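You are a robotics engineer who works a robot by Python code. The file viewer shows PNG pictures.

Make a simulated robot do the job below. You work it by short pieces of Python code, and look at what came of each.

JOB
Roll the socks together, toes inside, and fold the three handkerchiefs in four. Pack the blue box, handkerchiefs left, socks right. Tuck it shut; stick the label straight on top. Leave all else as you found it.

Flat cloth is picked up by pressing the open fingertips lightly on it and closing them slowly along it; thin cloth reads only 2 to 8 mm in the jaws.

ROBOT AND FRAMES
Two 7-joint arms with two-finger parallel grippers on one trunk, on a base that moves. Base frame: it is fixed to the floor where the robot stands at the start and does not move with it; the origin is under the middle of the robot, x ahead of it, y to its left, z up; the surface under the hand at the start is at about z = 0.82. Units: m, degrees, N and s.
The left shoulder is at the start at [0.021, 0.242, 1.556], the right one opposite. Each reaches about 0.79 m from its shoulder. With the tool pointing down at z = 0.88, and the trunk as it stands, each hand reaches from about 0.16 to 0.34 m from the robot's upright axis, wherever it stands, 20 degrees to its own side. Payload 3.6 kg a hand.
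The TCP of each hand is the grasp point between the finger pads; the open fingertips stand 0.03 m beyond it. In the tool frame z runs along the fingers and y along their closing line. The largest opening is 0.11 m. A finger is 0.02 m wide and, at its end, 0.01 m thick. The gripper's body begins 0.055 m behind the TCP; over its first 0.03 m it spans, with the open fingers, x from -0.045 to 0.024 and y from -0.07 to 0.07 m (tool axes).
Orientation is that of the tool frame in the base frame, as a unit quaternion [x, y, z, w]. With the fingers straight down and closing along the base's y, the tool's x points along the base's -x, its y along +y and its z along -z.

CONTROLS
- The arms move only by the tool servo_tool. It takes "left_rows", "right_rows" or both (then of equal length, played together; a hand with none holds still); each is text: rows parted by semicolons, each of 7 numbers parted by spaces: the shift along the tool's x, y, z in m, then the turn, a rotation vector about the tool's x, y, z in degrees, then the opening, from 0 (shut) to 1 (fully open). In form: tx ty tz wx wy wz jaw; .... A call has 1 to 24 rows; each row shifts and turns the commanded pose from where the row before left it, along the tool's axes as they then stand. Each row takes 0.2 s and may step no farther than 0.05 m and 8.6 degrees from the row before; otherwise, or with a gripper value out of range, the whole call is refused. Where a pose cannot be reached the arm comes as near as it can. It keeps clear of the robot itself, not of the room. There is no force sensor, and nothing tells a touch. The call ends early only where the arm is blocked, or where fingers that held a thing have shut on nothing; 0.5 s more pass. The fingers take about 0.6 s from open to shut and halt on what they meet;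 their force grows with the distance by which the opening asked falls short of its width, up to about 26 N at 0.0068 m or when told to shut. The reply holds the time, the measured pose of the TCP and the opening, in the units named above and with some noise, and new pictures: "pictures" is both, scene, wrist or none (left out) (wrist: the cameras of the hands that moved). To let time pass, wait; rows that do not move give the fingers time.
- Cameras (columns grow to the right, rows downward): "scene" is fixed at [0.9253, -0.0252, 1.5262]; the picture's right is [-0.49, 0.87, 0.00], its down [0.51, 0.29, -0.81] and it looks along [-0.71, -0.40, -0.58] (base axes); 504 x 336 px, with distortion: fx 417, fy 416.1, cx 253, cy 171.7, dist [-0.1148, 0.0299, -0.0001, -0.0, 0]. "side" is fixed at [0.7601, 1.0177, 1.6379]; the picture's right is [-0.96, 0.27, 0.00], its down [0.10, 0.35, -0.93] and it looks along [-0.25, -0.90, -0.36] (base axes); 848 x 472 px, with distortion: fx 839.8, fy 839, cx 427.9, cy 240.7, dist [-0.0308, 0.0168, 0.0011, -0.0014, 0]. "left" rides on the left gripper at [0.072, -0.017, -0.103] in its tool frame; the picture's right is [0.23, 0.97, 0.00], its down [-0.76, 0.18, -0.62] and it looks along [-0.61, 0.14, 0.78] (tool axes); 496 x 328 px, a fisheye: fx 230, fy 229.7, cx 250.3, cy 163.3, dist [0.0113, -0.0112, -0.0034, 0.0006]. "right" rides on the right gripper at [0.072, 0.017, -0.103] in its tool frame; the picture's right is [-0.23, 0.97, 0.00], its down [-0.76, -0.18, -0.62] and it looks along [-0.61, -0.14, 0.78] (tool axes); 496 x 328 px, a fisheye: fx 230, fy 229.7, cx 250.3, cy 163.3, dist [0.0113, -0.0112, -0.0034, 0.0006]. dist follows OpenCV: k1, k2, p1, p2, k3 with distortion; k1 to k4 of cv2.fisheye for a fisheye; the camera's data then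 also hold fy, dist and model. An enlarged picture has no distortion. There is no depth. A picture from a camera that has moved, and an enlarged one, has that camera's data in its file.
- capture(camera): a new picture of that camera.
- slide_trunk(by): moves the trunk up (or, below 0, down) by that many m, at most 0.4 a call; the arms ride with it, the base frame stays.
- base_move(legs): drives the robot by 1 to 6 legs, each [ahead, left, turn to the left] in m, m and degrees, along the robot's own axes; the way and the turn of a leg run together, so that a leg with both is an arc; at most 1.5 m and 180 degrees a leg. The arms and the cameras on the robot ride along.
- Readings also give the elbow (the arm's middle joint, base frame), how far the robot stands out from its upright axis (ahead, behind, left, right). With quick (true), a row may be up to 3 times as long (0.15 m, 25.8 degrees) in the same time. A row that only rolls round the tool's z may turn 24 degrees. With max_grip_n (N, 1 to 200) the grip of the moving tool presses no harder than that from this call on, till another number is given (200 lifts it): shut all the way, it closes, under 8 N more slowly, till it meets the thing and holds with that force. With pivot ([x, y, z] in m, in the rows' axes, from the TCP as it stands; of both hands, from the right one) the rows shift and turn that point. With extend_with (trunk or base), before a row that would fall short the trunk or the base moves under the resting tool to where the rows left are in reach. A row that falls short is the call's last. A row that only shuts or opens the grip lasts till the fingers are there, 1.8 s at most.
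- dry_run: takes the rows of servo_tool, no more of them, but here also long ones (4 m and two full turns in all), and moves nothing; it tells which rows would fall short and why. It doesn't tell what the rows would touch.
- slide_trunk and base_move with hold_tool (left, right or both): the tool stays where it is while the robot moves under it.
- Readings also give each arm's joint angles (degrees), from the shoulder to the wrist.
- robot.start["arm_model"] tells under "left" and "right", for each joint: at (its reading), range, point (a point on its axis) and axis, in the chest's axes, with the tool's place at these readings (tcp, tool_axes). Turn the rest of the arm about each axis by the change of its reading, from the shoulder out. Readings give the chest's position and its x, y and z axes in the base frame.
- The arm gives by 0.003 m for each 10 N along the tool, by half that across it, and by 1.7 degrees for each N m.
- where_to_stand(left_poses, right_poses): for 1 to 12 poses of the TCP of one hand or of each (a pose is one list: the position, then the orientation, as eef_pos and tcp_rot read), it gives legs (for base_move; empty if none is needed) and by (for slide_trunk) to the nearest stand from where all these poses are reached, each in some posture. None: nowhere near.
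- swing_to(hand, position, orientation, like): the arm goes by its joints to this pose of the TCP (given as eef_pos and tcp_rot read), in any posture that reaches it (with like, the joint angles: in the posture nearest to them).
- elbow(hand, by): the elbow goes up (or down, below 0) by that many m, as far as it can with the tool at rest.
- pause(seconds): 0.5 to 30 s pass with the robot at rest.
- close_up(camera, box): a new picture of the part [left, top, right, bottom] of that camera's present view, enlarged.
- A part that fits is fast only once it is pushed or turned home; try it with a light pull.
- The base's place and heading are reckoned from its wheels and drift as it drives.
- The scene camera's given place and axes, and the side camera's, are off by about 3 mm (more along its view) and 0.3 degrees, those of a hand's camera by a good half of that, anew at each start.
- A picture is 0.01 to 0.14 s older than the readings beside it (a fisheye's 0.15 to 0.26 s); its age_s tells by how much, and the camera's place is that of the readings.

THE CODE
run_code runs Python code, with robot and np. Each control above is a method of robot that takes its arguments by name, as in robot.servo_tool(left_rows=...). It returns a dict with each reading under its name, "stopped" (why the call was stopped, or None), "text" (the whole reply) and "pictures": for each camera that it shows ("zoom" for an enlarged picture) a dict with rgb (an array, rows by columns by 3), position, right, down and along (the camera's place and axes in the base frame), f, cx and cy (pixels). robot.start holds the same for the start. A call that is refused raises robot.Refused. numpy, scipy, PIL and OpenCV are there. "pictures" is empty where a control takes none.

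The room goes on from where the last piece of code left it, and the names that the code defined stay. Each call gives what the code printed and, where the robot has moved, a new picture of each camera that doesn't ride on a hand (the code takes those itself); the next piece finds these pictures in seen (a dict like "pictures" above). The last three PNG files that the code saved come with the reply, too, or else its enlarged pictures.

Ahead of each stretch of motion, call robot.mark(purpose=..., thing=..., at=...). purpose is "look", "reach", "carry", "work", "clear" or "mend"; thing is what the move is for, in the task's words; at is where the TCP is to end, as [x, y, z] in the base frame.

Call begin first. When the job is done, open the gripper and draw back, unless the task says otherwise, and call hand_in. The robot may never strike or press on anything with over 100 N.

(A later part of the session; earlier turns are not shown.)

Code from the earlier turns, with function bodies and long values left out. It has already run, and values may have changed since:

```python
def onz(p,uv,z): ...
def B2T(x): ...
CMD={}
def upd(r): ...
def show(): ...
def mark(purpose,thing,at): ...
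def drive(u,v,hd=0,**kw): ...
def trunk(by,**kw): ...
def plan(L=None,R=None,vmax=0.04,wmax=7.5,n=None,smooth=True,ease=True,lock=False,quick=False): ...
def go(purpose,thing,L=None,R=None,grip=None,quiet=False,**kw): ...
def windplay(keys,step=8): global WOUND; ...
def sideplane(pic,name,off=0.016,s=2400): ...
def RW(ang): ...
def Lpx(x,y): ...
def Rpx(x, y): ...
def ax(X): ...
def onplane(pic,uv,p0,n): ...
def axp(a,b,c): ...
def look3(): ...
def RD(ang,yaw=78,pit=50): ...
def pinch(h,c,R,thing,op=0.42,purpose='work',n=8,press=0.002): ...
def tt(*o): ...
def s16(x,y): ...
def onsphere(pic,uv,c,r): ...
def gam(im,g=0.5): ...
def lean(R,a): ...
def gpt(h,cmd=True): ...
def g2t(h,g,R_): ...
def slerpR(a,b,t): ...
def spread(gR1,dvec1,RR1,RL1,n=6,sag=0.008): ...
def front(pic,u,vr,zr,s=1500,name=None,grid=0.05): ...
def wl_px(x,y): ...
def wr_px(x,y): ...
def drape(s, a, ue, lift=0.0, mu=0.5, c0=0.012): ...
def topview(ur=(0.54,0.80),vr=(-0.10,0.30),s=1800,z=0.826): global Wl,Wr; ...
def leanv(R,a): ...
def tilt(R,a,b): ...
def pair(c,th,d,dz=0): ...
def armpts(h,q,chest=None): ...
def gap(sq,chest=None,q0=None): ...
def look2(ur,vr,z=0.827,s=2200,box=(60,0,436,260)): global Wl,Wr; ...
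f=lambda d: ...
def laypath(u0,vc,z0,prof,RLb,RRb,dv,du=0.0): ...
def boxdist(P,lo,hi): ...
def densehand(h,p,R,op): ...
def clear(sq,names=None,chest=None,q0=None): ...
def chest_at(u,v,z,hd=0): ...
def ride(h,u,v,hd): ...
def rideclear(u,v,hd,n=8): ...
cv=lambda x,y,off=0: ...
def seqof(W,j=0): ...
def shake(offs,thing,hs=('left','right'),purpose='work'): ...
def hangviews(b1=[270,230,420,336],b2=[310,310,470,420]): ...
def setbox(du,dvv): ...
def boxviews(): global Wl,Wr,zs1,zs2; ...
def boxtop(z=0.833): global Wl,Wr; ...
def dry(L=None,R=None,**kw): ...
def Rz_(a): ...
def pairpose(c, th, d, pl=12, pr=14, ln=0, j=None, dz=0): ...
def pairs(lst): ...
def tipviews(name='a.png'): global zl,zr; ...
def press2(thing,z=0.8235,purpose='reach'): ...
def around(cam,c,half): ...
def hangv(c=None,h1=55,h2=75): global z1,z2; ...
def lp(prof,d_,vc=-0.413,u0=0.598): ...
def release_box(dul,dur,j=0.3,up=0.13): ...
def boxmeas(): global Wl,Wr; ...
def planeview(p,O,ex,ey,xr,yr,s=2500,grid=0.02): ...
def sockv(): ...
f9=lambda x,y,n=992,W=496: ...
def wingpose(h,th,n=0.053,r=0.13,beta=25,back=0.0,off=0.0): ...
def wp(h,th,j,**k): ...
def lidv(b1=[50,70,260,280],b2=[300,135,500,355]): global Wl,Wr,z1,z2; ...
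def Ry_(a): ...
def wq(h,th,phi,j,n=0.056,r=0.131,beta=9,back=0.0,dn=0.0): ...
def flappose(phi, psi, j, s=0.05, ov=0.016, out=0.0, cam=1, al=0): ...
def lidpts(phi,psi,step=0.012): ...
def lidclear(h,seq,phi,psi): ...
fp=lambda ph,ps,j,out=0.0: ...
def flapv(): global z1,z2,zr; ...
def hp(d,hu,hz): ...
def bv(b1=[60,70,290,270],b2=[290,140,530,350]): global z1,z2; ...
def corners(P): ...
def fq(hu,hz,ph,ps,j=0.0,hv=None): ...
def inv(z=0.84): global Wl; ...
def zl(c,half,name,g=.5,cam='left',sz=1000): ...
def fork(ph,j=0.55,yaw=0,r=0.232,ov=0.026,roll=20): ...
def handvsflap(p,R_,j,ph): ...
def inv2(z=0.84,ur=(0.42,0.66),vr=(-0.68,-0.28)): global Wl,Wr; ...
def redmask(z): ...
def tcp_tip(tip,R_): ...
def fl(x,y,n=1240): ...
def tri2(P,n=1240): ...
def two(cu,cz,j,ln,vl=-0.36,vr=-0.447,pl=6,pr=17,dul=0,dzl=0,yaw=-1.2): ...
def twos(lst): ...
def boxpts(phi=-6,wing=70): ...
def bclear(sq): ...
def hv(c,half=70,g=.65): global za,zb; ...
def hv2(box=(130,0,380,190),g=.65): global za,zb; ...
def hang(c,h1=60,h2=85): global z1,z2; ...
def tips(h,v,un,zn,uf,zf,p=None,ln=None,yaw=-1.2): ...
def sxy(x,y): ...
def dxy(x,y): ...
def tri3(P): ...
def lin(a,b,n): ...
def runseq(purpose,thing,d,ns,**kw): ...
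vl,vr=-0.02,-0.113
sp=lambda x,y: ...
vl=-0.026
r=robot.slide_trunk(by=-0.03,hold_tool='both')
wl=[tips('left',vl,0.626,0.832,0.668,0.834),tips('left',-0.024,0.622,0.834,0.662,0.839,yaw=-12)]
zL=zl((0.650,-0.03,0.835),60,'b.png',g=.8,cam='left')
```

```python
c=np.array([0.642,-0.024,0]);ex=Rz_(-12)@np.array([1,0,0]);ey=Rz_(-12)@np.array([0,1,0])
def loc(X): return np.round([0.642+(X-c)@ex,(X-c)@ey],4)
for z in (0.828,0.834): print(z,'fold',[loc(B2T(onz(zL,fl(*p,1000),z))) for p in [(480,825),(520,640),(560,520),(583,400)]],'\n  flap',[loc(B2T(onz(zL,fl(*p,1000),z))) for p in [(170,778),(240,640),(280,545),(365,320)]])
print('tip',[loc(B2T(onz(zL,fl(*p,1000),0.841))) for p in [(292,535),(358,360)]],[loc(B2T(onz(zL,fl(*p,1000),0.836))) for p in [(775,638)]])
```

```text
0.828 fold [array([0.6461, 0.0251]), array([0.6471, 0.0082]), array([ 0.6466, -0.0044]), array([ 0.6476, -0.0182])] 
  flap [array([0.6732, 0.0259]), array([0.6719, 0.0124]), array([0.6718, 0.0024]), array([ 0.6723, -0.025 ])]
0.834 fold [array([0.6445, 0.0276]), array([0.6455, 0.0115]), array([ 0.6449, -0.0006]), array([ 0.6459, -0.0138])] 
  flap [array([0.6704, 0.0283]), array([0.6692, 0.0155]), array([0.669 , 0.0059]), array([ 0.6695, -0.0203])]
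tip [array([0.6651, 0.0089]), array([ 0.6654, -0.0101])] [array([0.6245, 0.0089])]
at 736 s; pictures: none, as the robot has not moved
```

```python
def tl(un,zn,uf,zf,ln=None): return tips('left',-0.025-((un+uf)/2-0.642)*np.tan(np.radians(12)),un,zn,uf,zf,ln=ln,yaw=-12)
wl=[tl(0.624,0.8216,0.662,0.8256),tl(0.640,0.8216,0.6615,0.8254),tl(0.650,0.8222,0.660,0.8246),tl(0.657,0.8238,0.657,0.8238,ln=12)]
runseq('reach','grey handkerchief fold edge',dict(left=wl),[2,3,2,3])
zL=zl((0.650,-0.03,0.835),60,'b.png',g=.8,cam='left')
zS=zl((0.655,-0.07,0.845),45,'c.png',g=.9,cam='side',sz=1200)
```

```text
t 738.5 stopped None base [ 0.1375 -0.0874] 0.2 chest z 1.3665
  left [ 0.6513 -0.0258  0.8571] [-29.9  12.9  72.5] open 0.0071 err mm [-0.  -0.9  3.3] 0.3 q [61.2, 6.1, -103.0, 47.2, 84.5, -53.9, -35.7] elb [0.44 0.16 1.2 ]
  right [ 0.6307 -0.1211  0.8846] [ 67.1  15.2 -22.6] open 0.0045 err mm [-1.2 -0.9  0.2] 0.3 q [64.9, 8.6, -104.8, 55.3, 95.4, -53.0, -24.9] elb [ 0.44 -0.35  1.22]
at 739 s; pictures: scene, side, b.png, c.png
```

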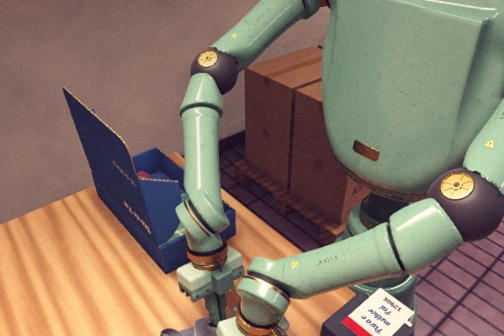

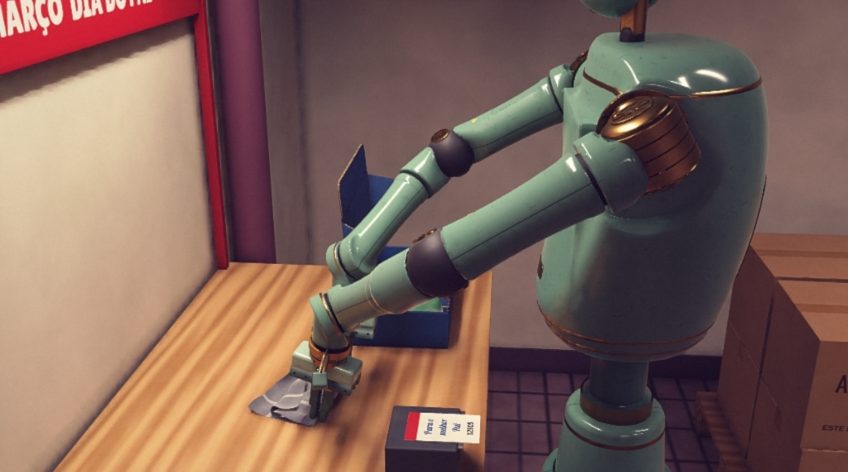

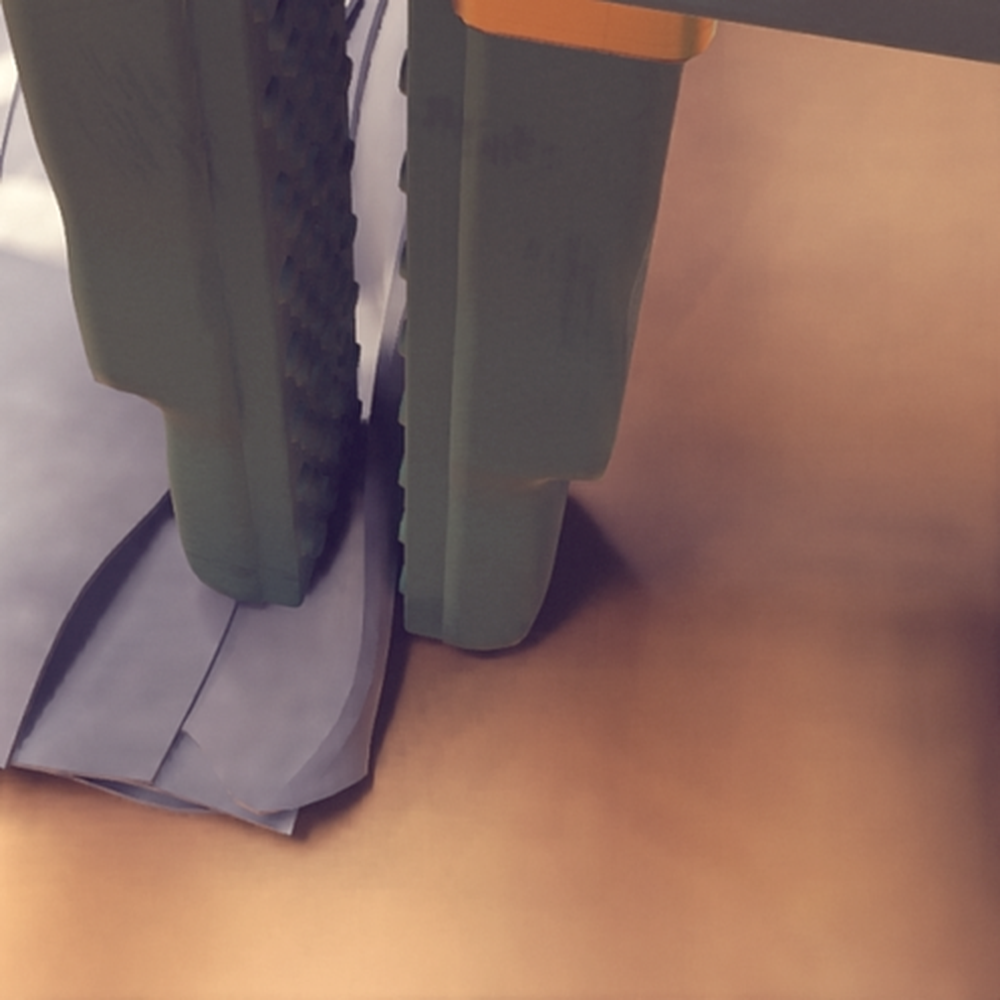

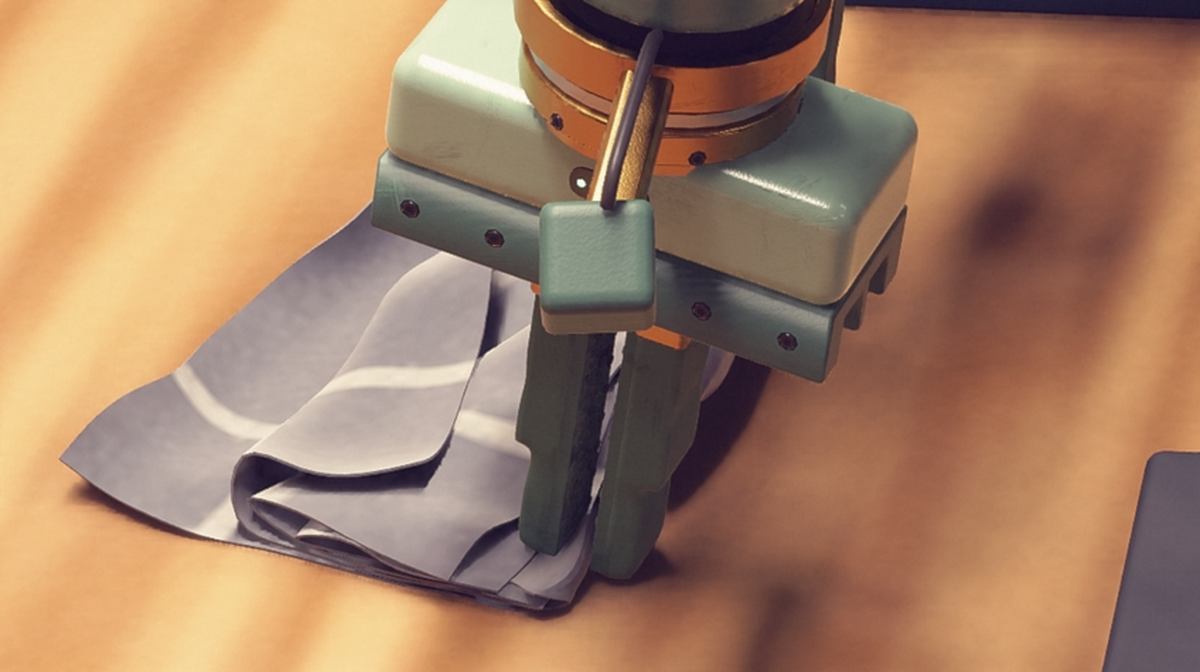

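```python
wl=[tl(0.657,0.830,0.657,0.830,ln=12),tips('left',-0.024,0.642,0.858,0.642,0.858,ln=12,yaw=-4)]
wr=[tips('right',vr,0.635,0.853,0.635,0.853,ln=6),tips('right',vr,0.638,0.858,0.638,0.858,ln=12)]
runseq('carry','grey handkerchief',dict(left=wl,right=wr),[3,4])
zR=zl((0.635,-0.11,0.855),60,'a.png',g=.8,cam='right')
zL=zl((0.645,-0.03,0.855),60,'b.png',g=.8,cam='left')
zS=zl((0.655,-0.07,0.845),45,'c.png',g=.9,cam='side',sz=1200)
```

```text
t 740.4 stopped None base [ 0.1375 -0.0874] 0.2 chest z 1.3663
  left [ 0.6353 -0.0214  0.8886] [-22.4  12.7  71.7] open 0.0024 err mm [-0.6  0.1  0.6] 0.3 q [65.4, 12.4, -104.7, 63.4, 80.0, -60.0, -13.8] elb [0.44 0.19 1.22]
  right [ 0.6306 -0.121   0.8891] [ 50.5  18.4 -39.9] open 0.0044 err mm [-1.2 -0.9  0.2] 0.5 q [66.4, 11.2, -108.0, 63.0, 83.6, -47.9, -15.2] elb [ 0.44 -0.36  1.22]
at 740 s; pictures: scene, side, a.png, b.png, c.png
```

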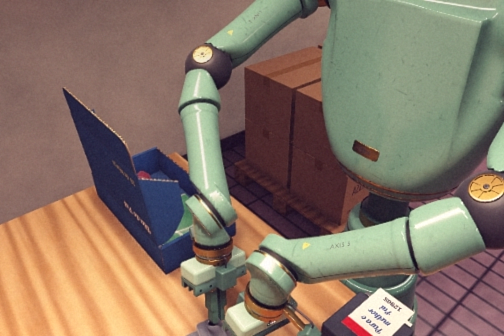

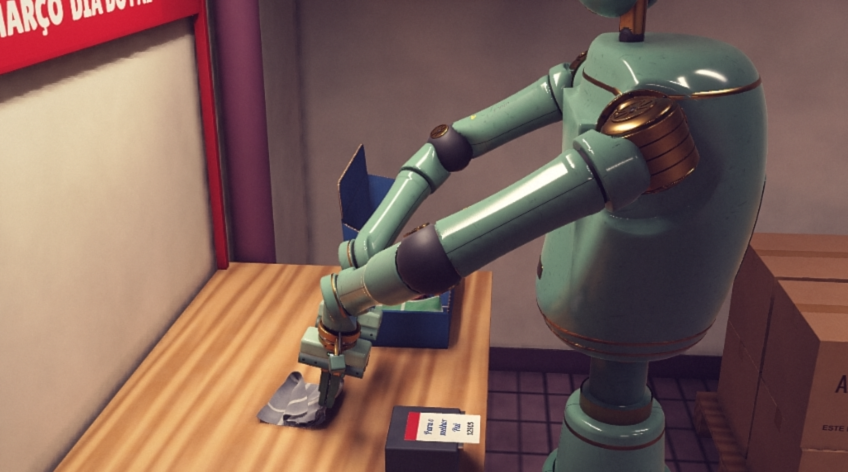

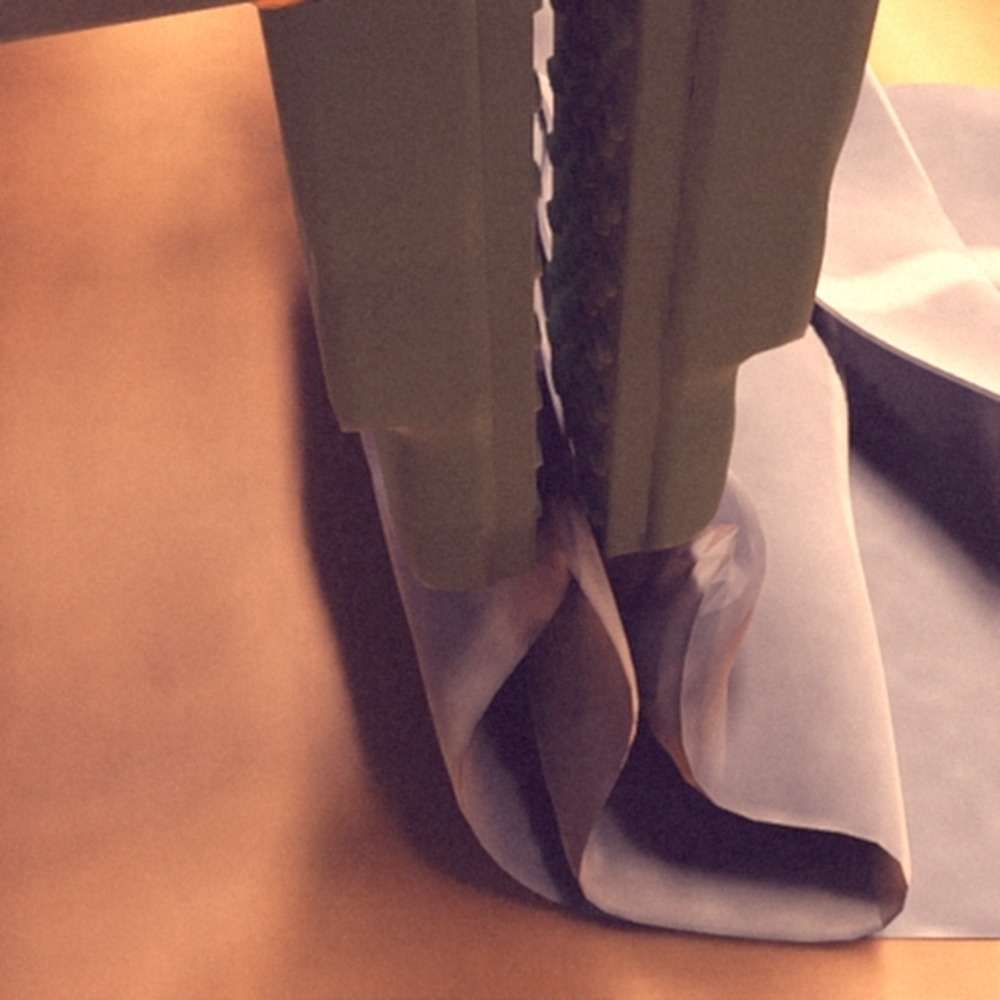

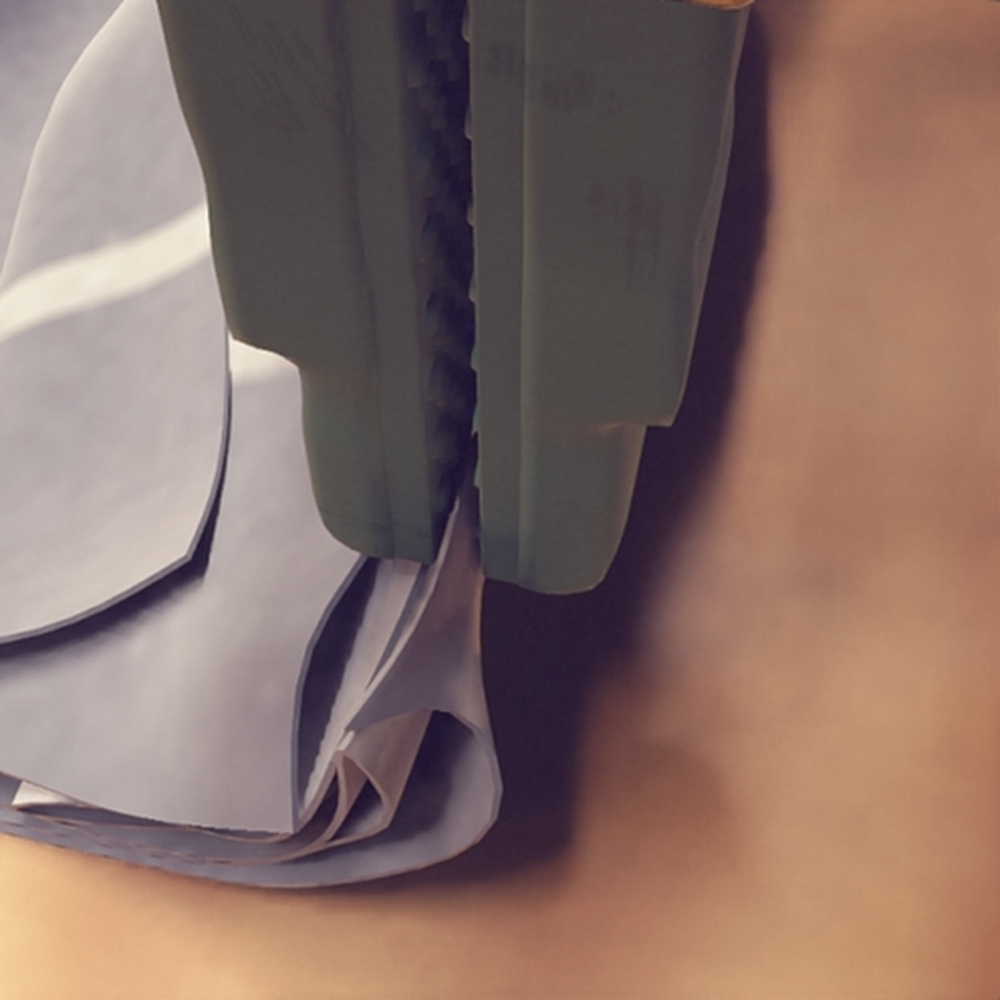

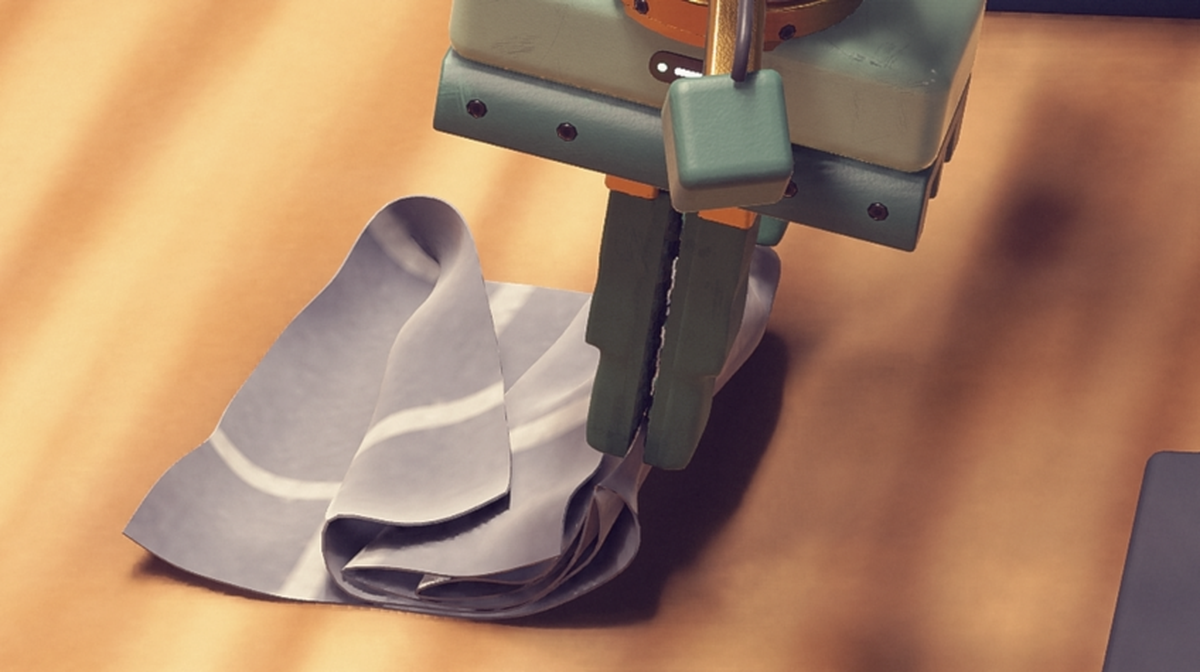

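```python
kG=dict(vl=-0.024,vr=-0.115,pl=4,pr=14,yaw=-1.2,dul=0.002)
go('carry','grey handkerchief',**twos([(0.645,0.89,0,14,kG),(0.655,0.925,0,16,kG)]),vmax=0.015)
zR=zl((0.665,-0.11,0.88),75,'a.png',g=.8,cam='right')
zL=zl((0.665,-0.03,0.88),75,'b.png',g=.8,cam='left')
zS=zl((0.665,-0.07,0.875),55,'c.png',g=.9,cam='side',sz=1200)
```

```text
t 742.0 stopped None base [ 0.1375 -0.0874] 0.2 chest z 1.3675
  left [ 0.6485 -0.0213  0.9541] [-15.5  16.4  76.4] open 0.0024 err mm [-0.3  0.4  0.3] 0.2 q [72.8, 16.7, -104.8, 75.3, 79.2, -65.9, -2.6] elb [0.46 0.22 1.26]
  right [ 0.6464 -0.1228  0.9527] [ 42.   21.  -48.7] open 0.0044 err mm [-0.4 -0.7 -0.3] 0.5 q [74.0, 15.2, -108.2, 73.9, 80.9, -52.2, -6.2] elb [ 0.46 -0.39  1.26]
at 742 s; pictures: scene, side, a.png, b.png, c.png
```

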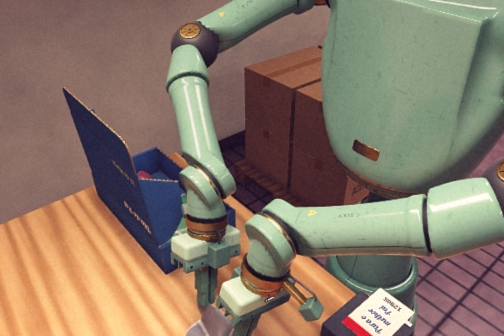

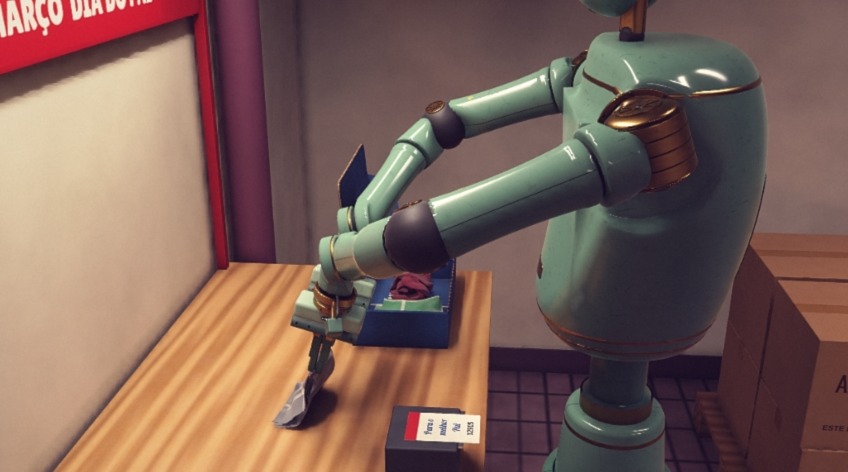

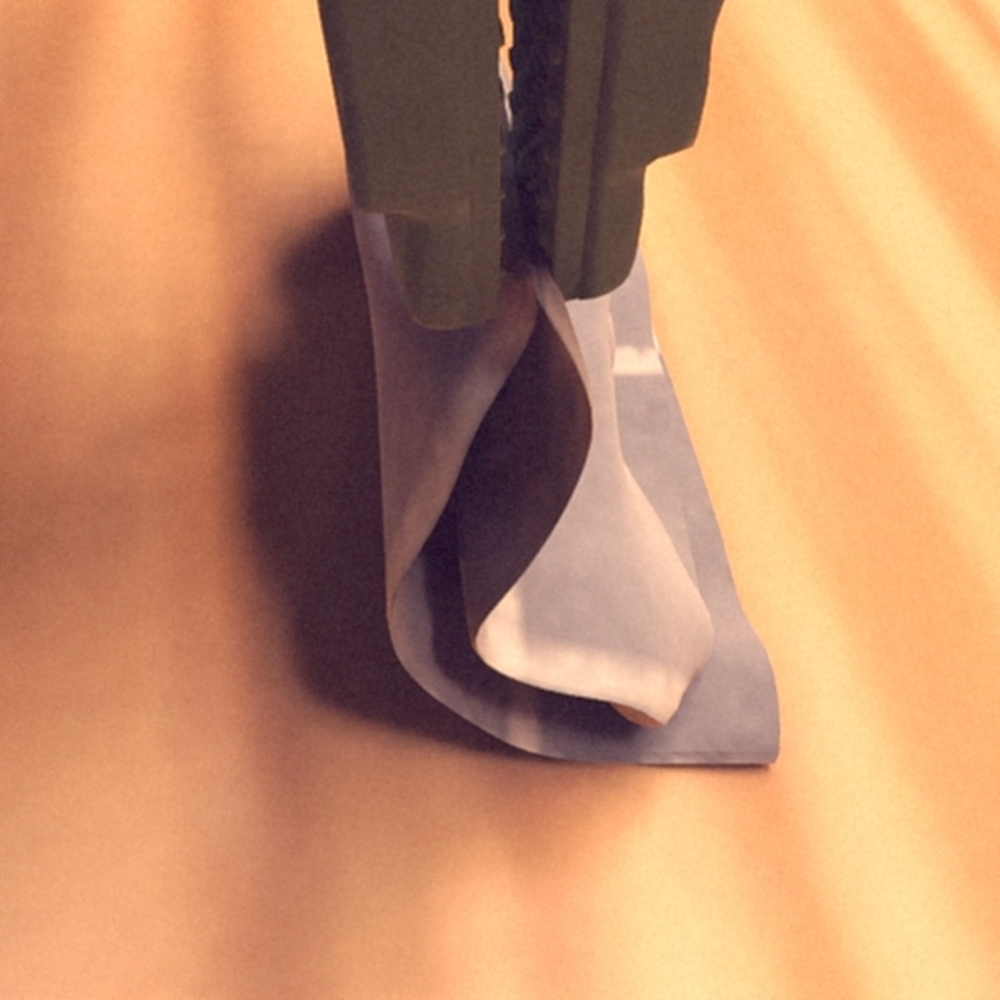

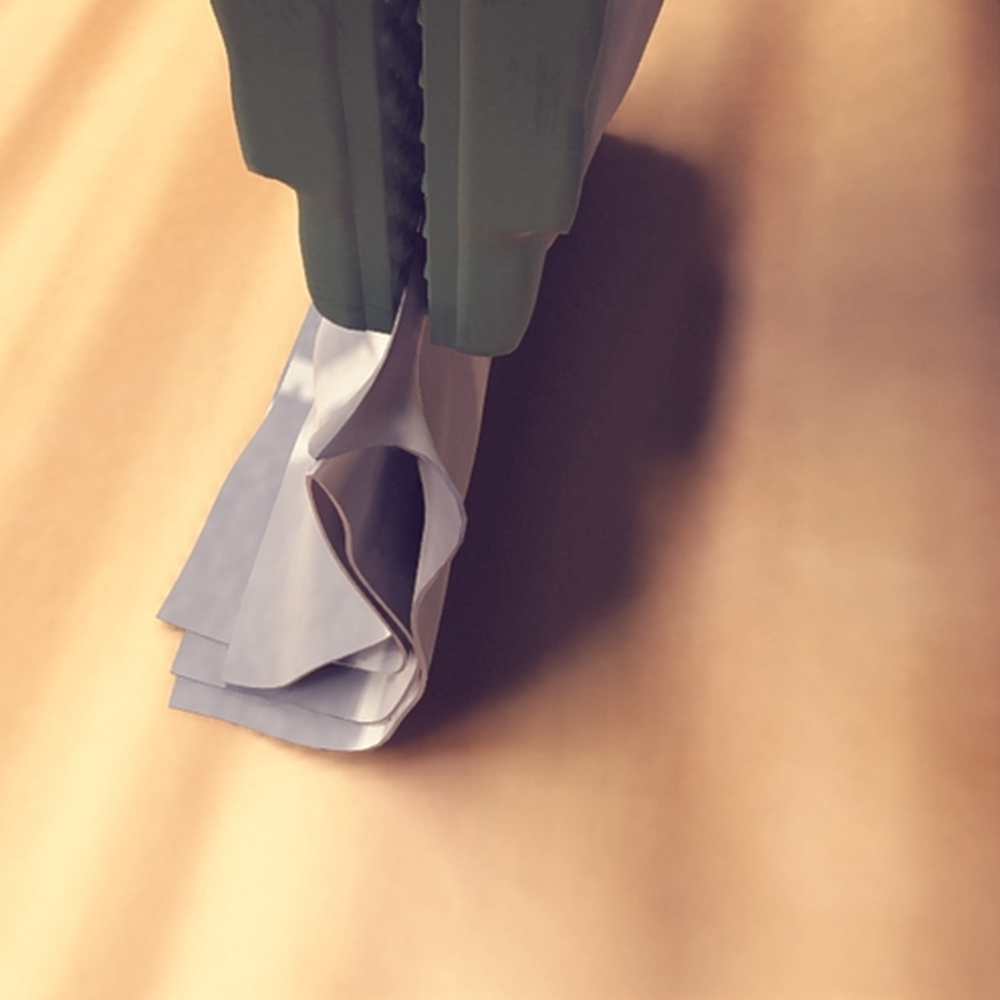

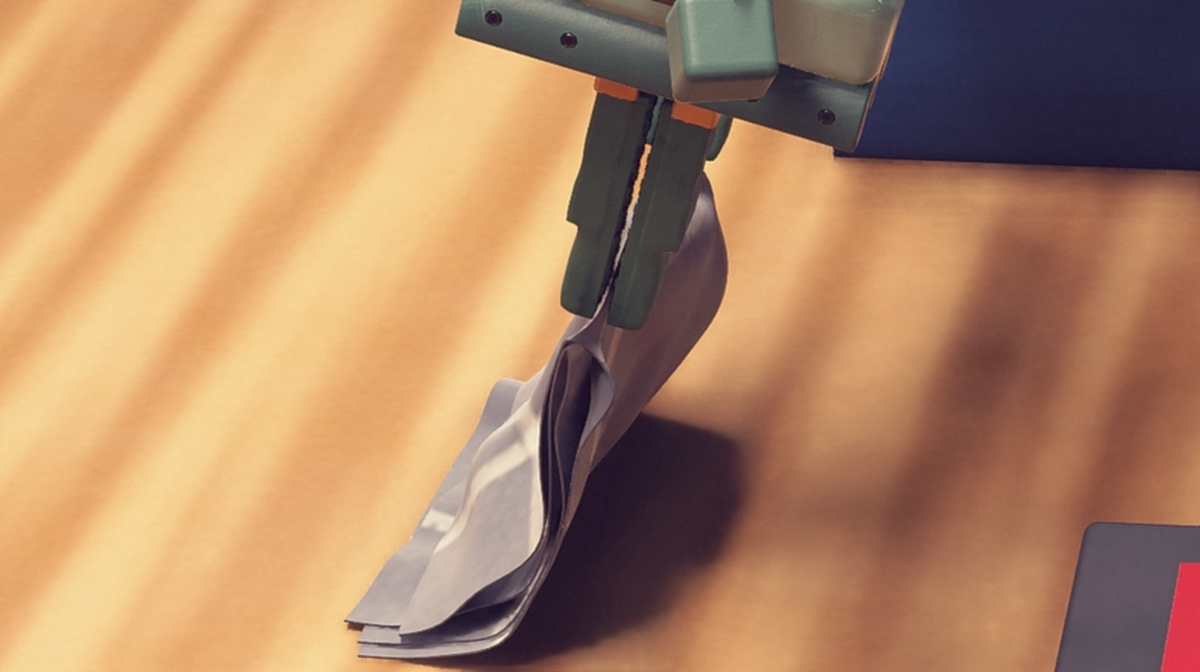

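```python
go('carry','grey handkerchief',**twos([(0.645,0.975,0,18,kG),(0.60,1.02,0,20,kG),(0.52,1.05,0,22,kG)]),vmax=0.02)
hang((0.52,-0.07,0.985),55,80)
hv2(box=(150,0,350,170))
```

```text
t 745.0 stopped None base [ 0.1375 -0.0874] 0.2 chest z 1.367
  left [ 0.51   -0.0212  1.0778] [-11.2  22.6  80.7] open 0.0024 err mm [-0.8  0.4  0.1] 0.4 q [87.5, 27.0, -108.8, 124.2, 78.0, -90.5, 40.8] elb [0.46 0.27 1.33]
  right [ 0.5092 -0.123   1.0775] [ 33.3  25.8 -58.2] open 0.0043 err mm [ 0.2 -0.9  0.5] 0.4 q [88.1, 26.2, -110.3, 123.3, 70.2, -76.9, 39.2] elb [ 0.46 -0.44  1.34]
at 747 s; pictures: scene, side, c.png, a.png
```

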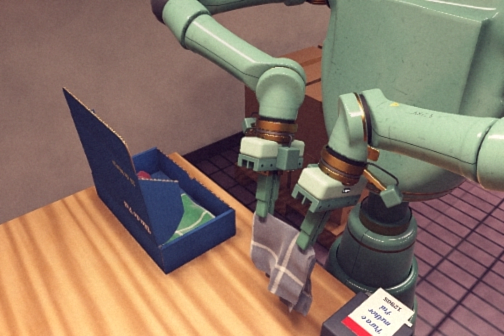

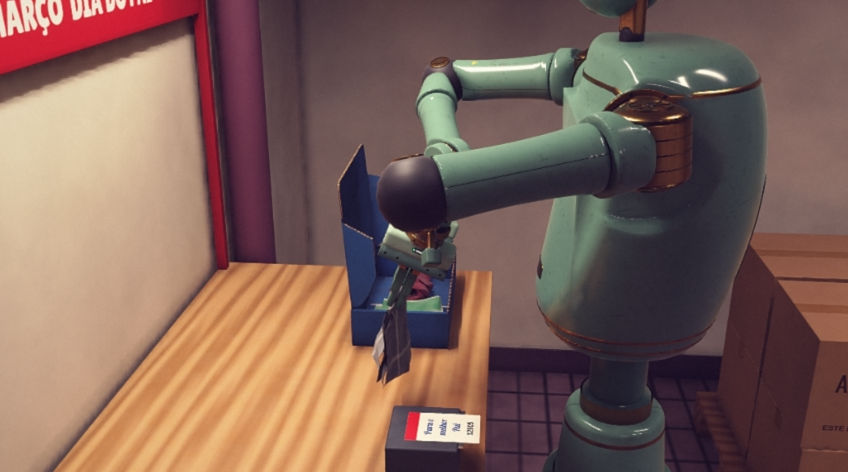

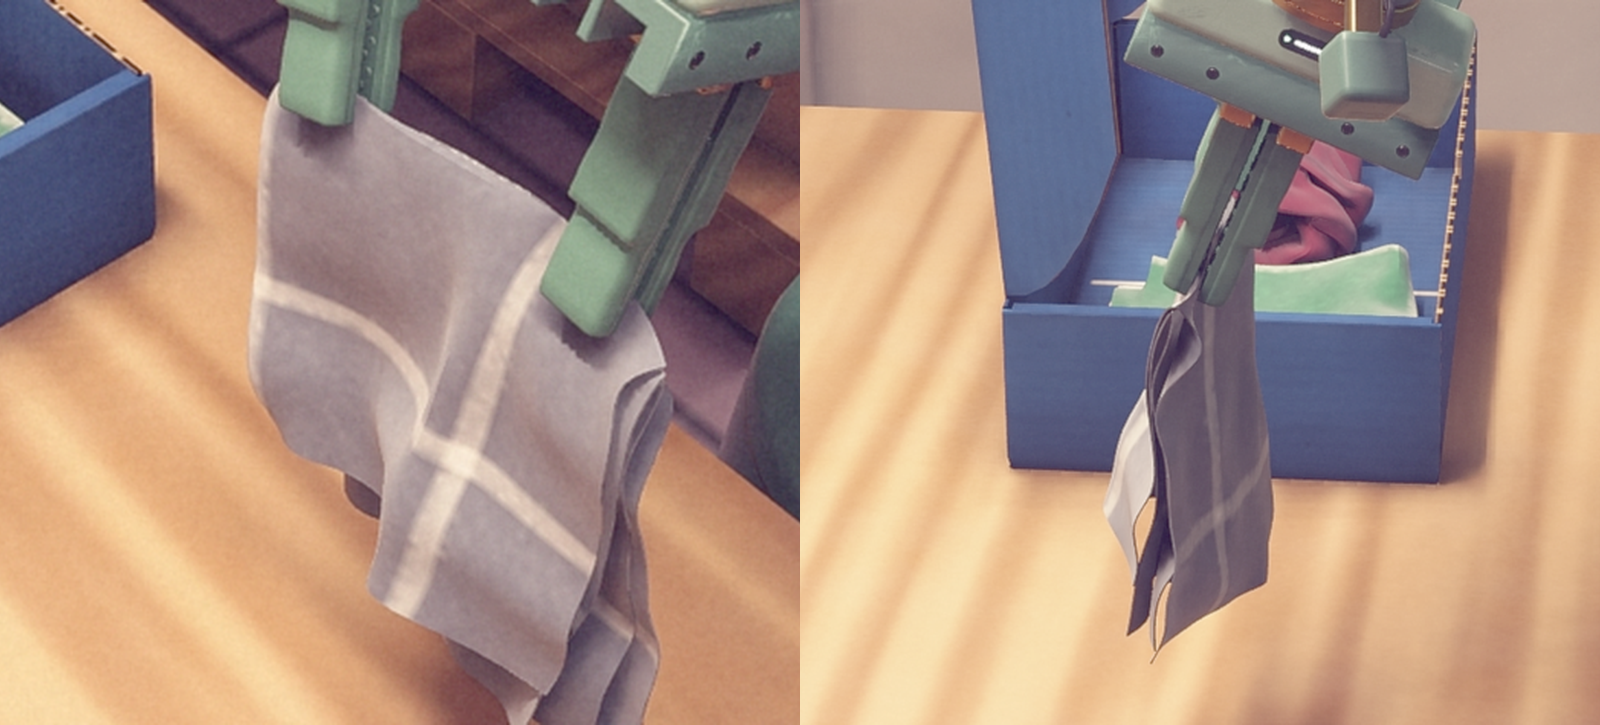

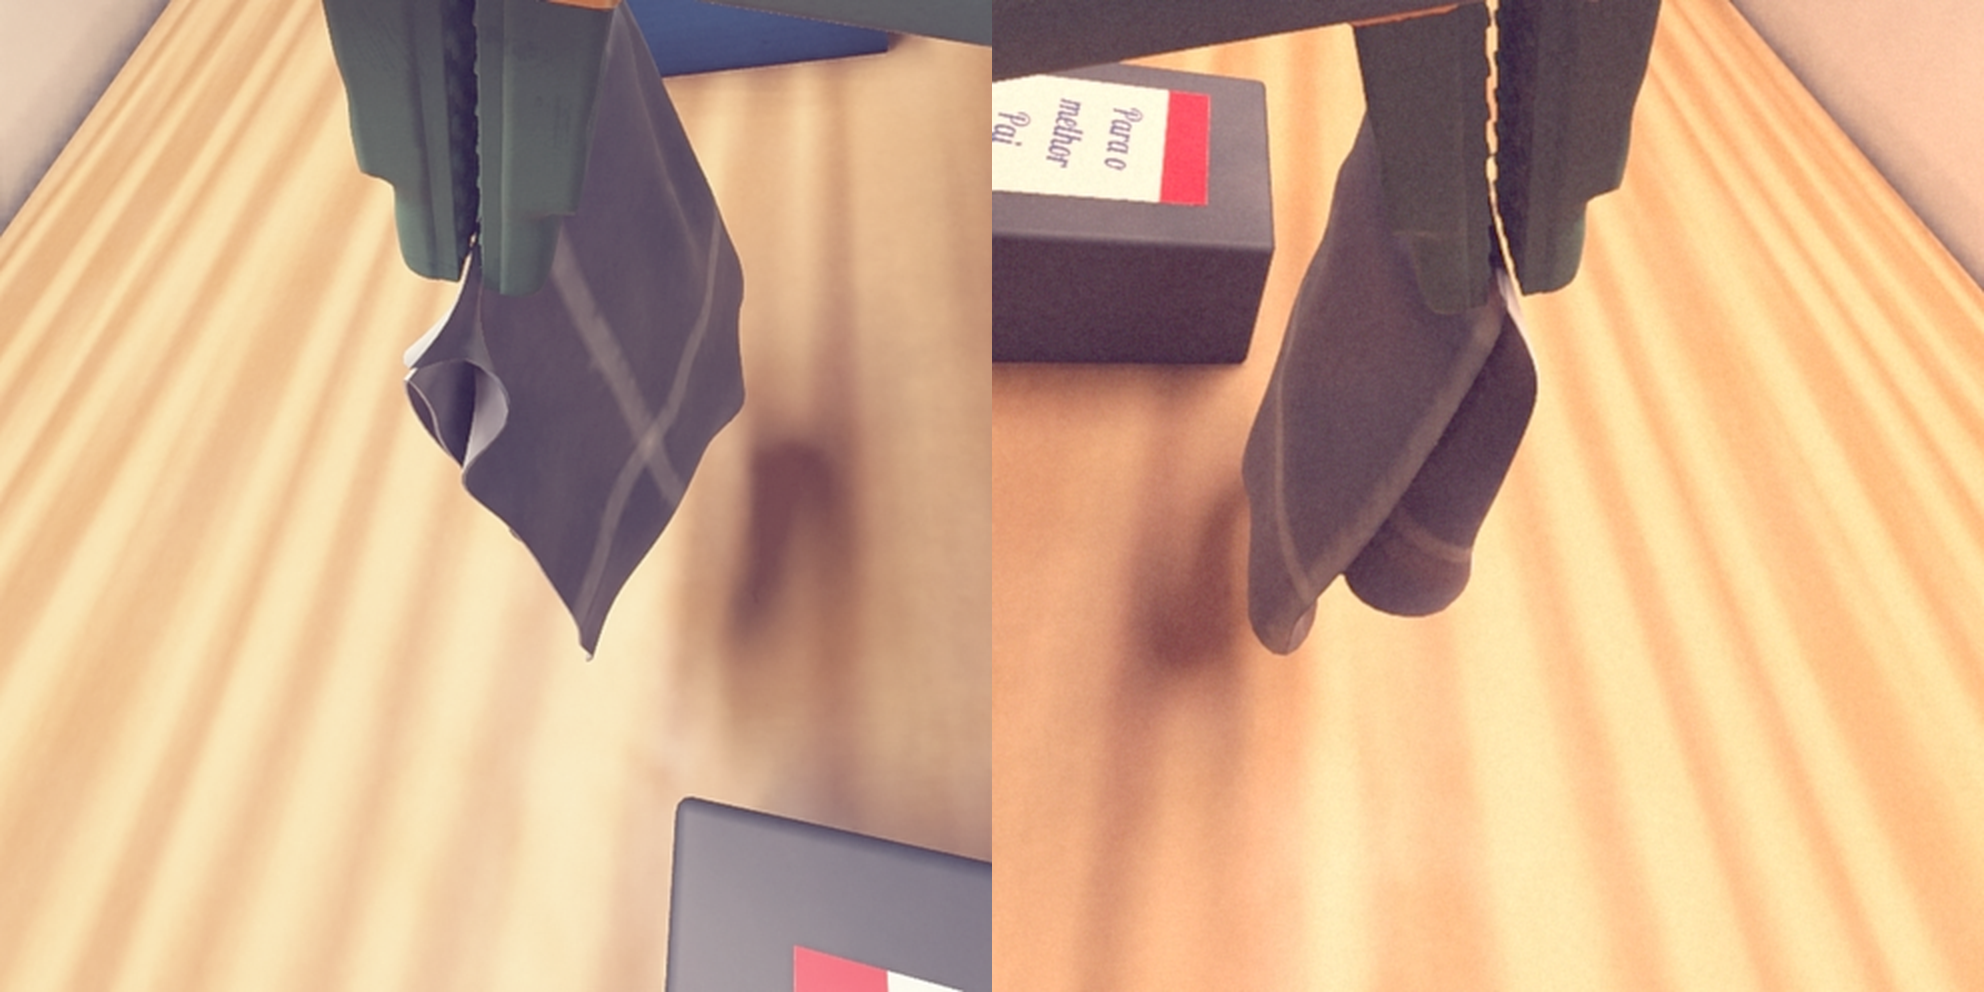

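```python
mark('carry','grey handkerchief into the box',(0.51,-0.215,1.108))
trunk(0.03)
drive(0.135,-0.28)
kB=dict(vl=-0.363,vr=-0.457,pl=5,pr=14,yaw=-1.2,dul=0.002)
w=twos([(0.525,1.07,0,24,dict(kB,vl=-0.29,vr=-0.384)),(0.535,1.06,0,28,kB),(0.565,1.035,0,36,kB),(0.595,1.015,0,42,kB)])
sq=plan(**w);bclear(sq);gap(sq);dry(**w)
```

```text
t 748.1 stopped None base [ 0.1375 -0.0874] 0.2 chest z 1.397
  left [ 0.5102 -0.022   1.1073] [-11.4  22.4  80.6] open 0.0024 err mm [0. 0. 0.] 0.0 q [85.4, 27.4, -107.2, 123.5, 78.2, -91.5, 39.7] elb [0.45 0.27 1.36]
  right [ 0.5089 -0.1229  1.1069] [ 32.6  25.9 -58.9] open 0.0043 err mm [0. 0. 0.] 0.0 q [80.6, 27.8, -103.1, 122.7, 71.2, -83.4, 36.2] elb [ 0.45 -0.45  1.34]
t 750.9 stopped None base [ 0.1299 -0.2839] -0.6 chest z 1.3972
  left [ 0.5058 -0.2231  1.1078] [-12.1  22.6  80.2] open 0.0024 err mm [0. 0. 0.] 0.0 q [85.5, 27.4, -107.2, 123.5, 78.2, -91.5, 39.7] elb [0.45 0.07 1.36]
  right [ 0.5036 -0.3241  1.1069] [ 32.   26.  -59.2] open 0.0043 err mm [0. 0. 0.] 0.0 q [80.6, 27.9, -103.2, 122.7, 71.0, -83.4, 36.3] elb [ 0.44 -0.65  1.34]
left [0.089 0.076 0.059 0.055 0.074 0.068 0.056 0.048]
right [0.074 0.077 0.094 0.108 0.106 0.096 0.064 0.048]
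gaps arm-arm, arm-hand, hand-hand [0.042 0.045 0.028] [0 0 0]
every row is in reach
at 751 s; pictures: scene, side
```

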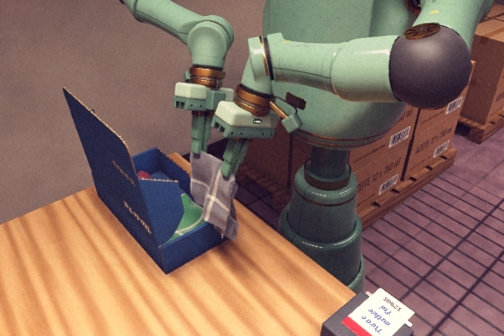

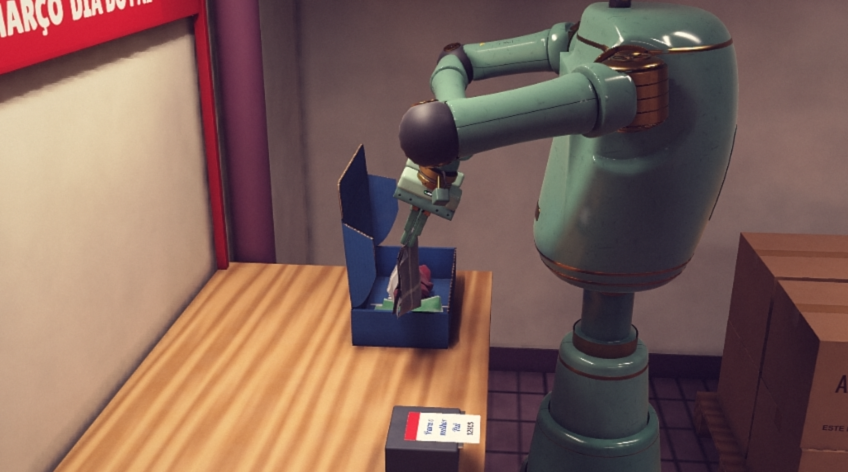

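```python
go('carry','grey handkerchief into the box',**w,vmax=0.025)
hang((0.58,-0.41,0.93),50,75)
hv2(box=(150,0,350,170))
```

```text
t 753.6 stopped None base [ 0.1299 -0.2839] -0.6 chest z 1.3963
  left [ 0.5765 -0.3608  1.0365] [-8.4 42.3 84.7] open 0.0024 err mm [-0.6 -0.8 -0.7] 0.2 q [74.1, -0.2, -112.8, 89.7, 52.4, -87.5, 45.4] elb [ 0.46 -0.08  1.29]
  right [ 0.5747 -0.4644  1.0362] [ 19.1  43.8 -74.9] open 0.0042 err mm [-0.7 -0.5 -0.4] 0.2 q [65.8, 50.1, -104.4, 116.1, 26.9, -58.7, 20.8] elb [ 0.35 -0.75  1.29]
at 755 s; pictures: scene, side, c.png, a.png
```

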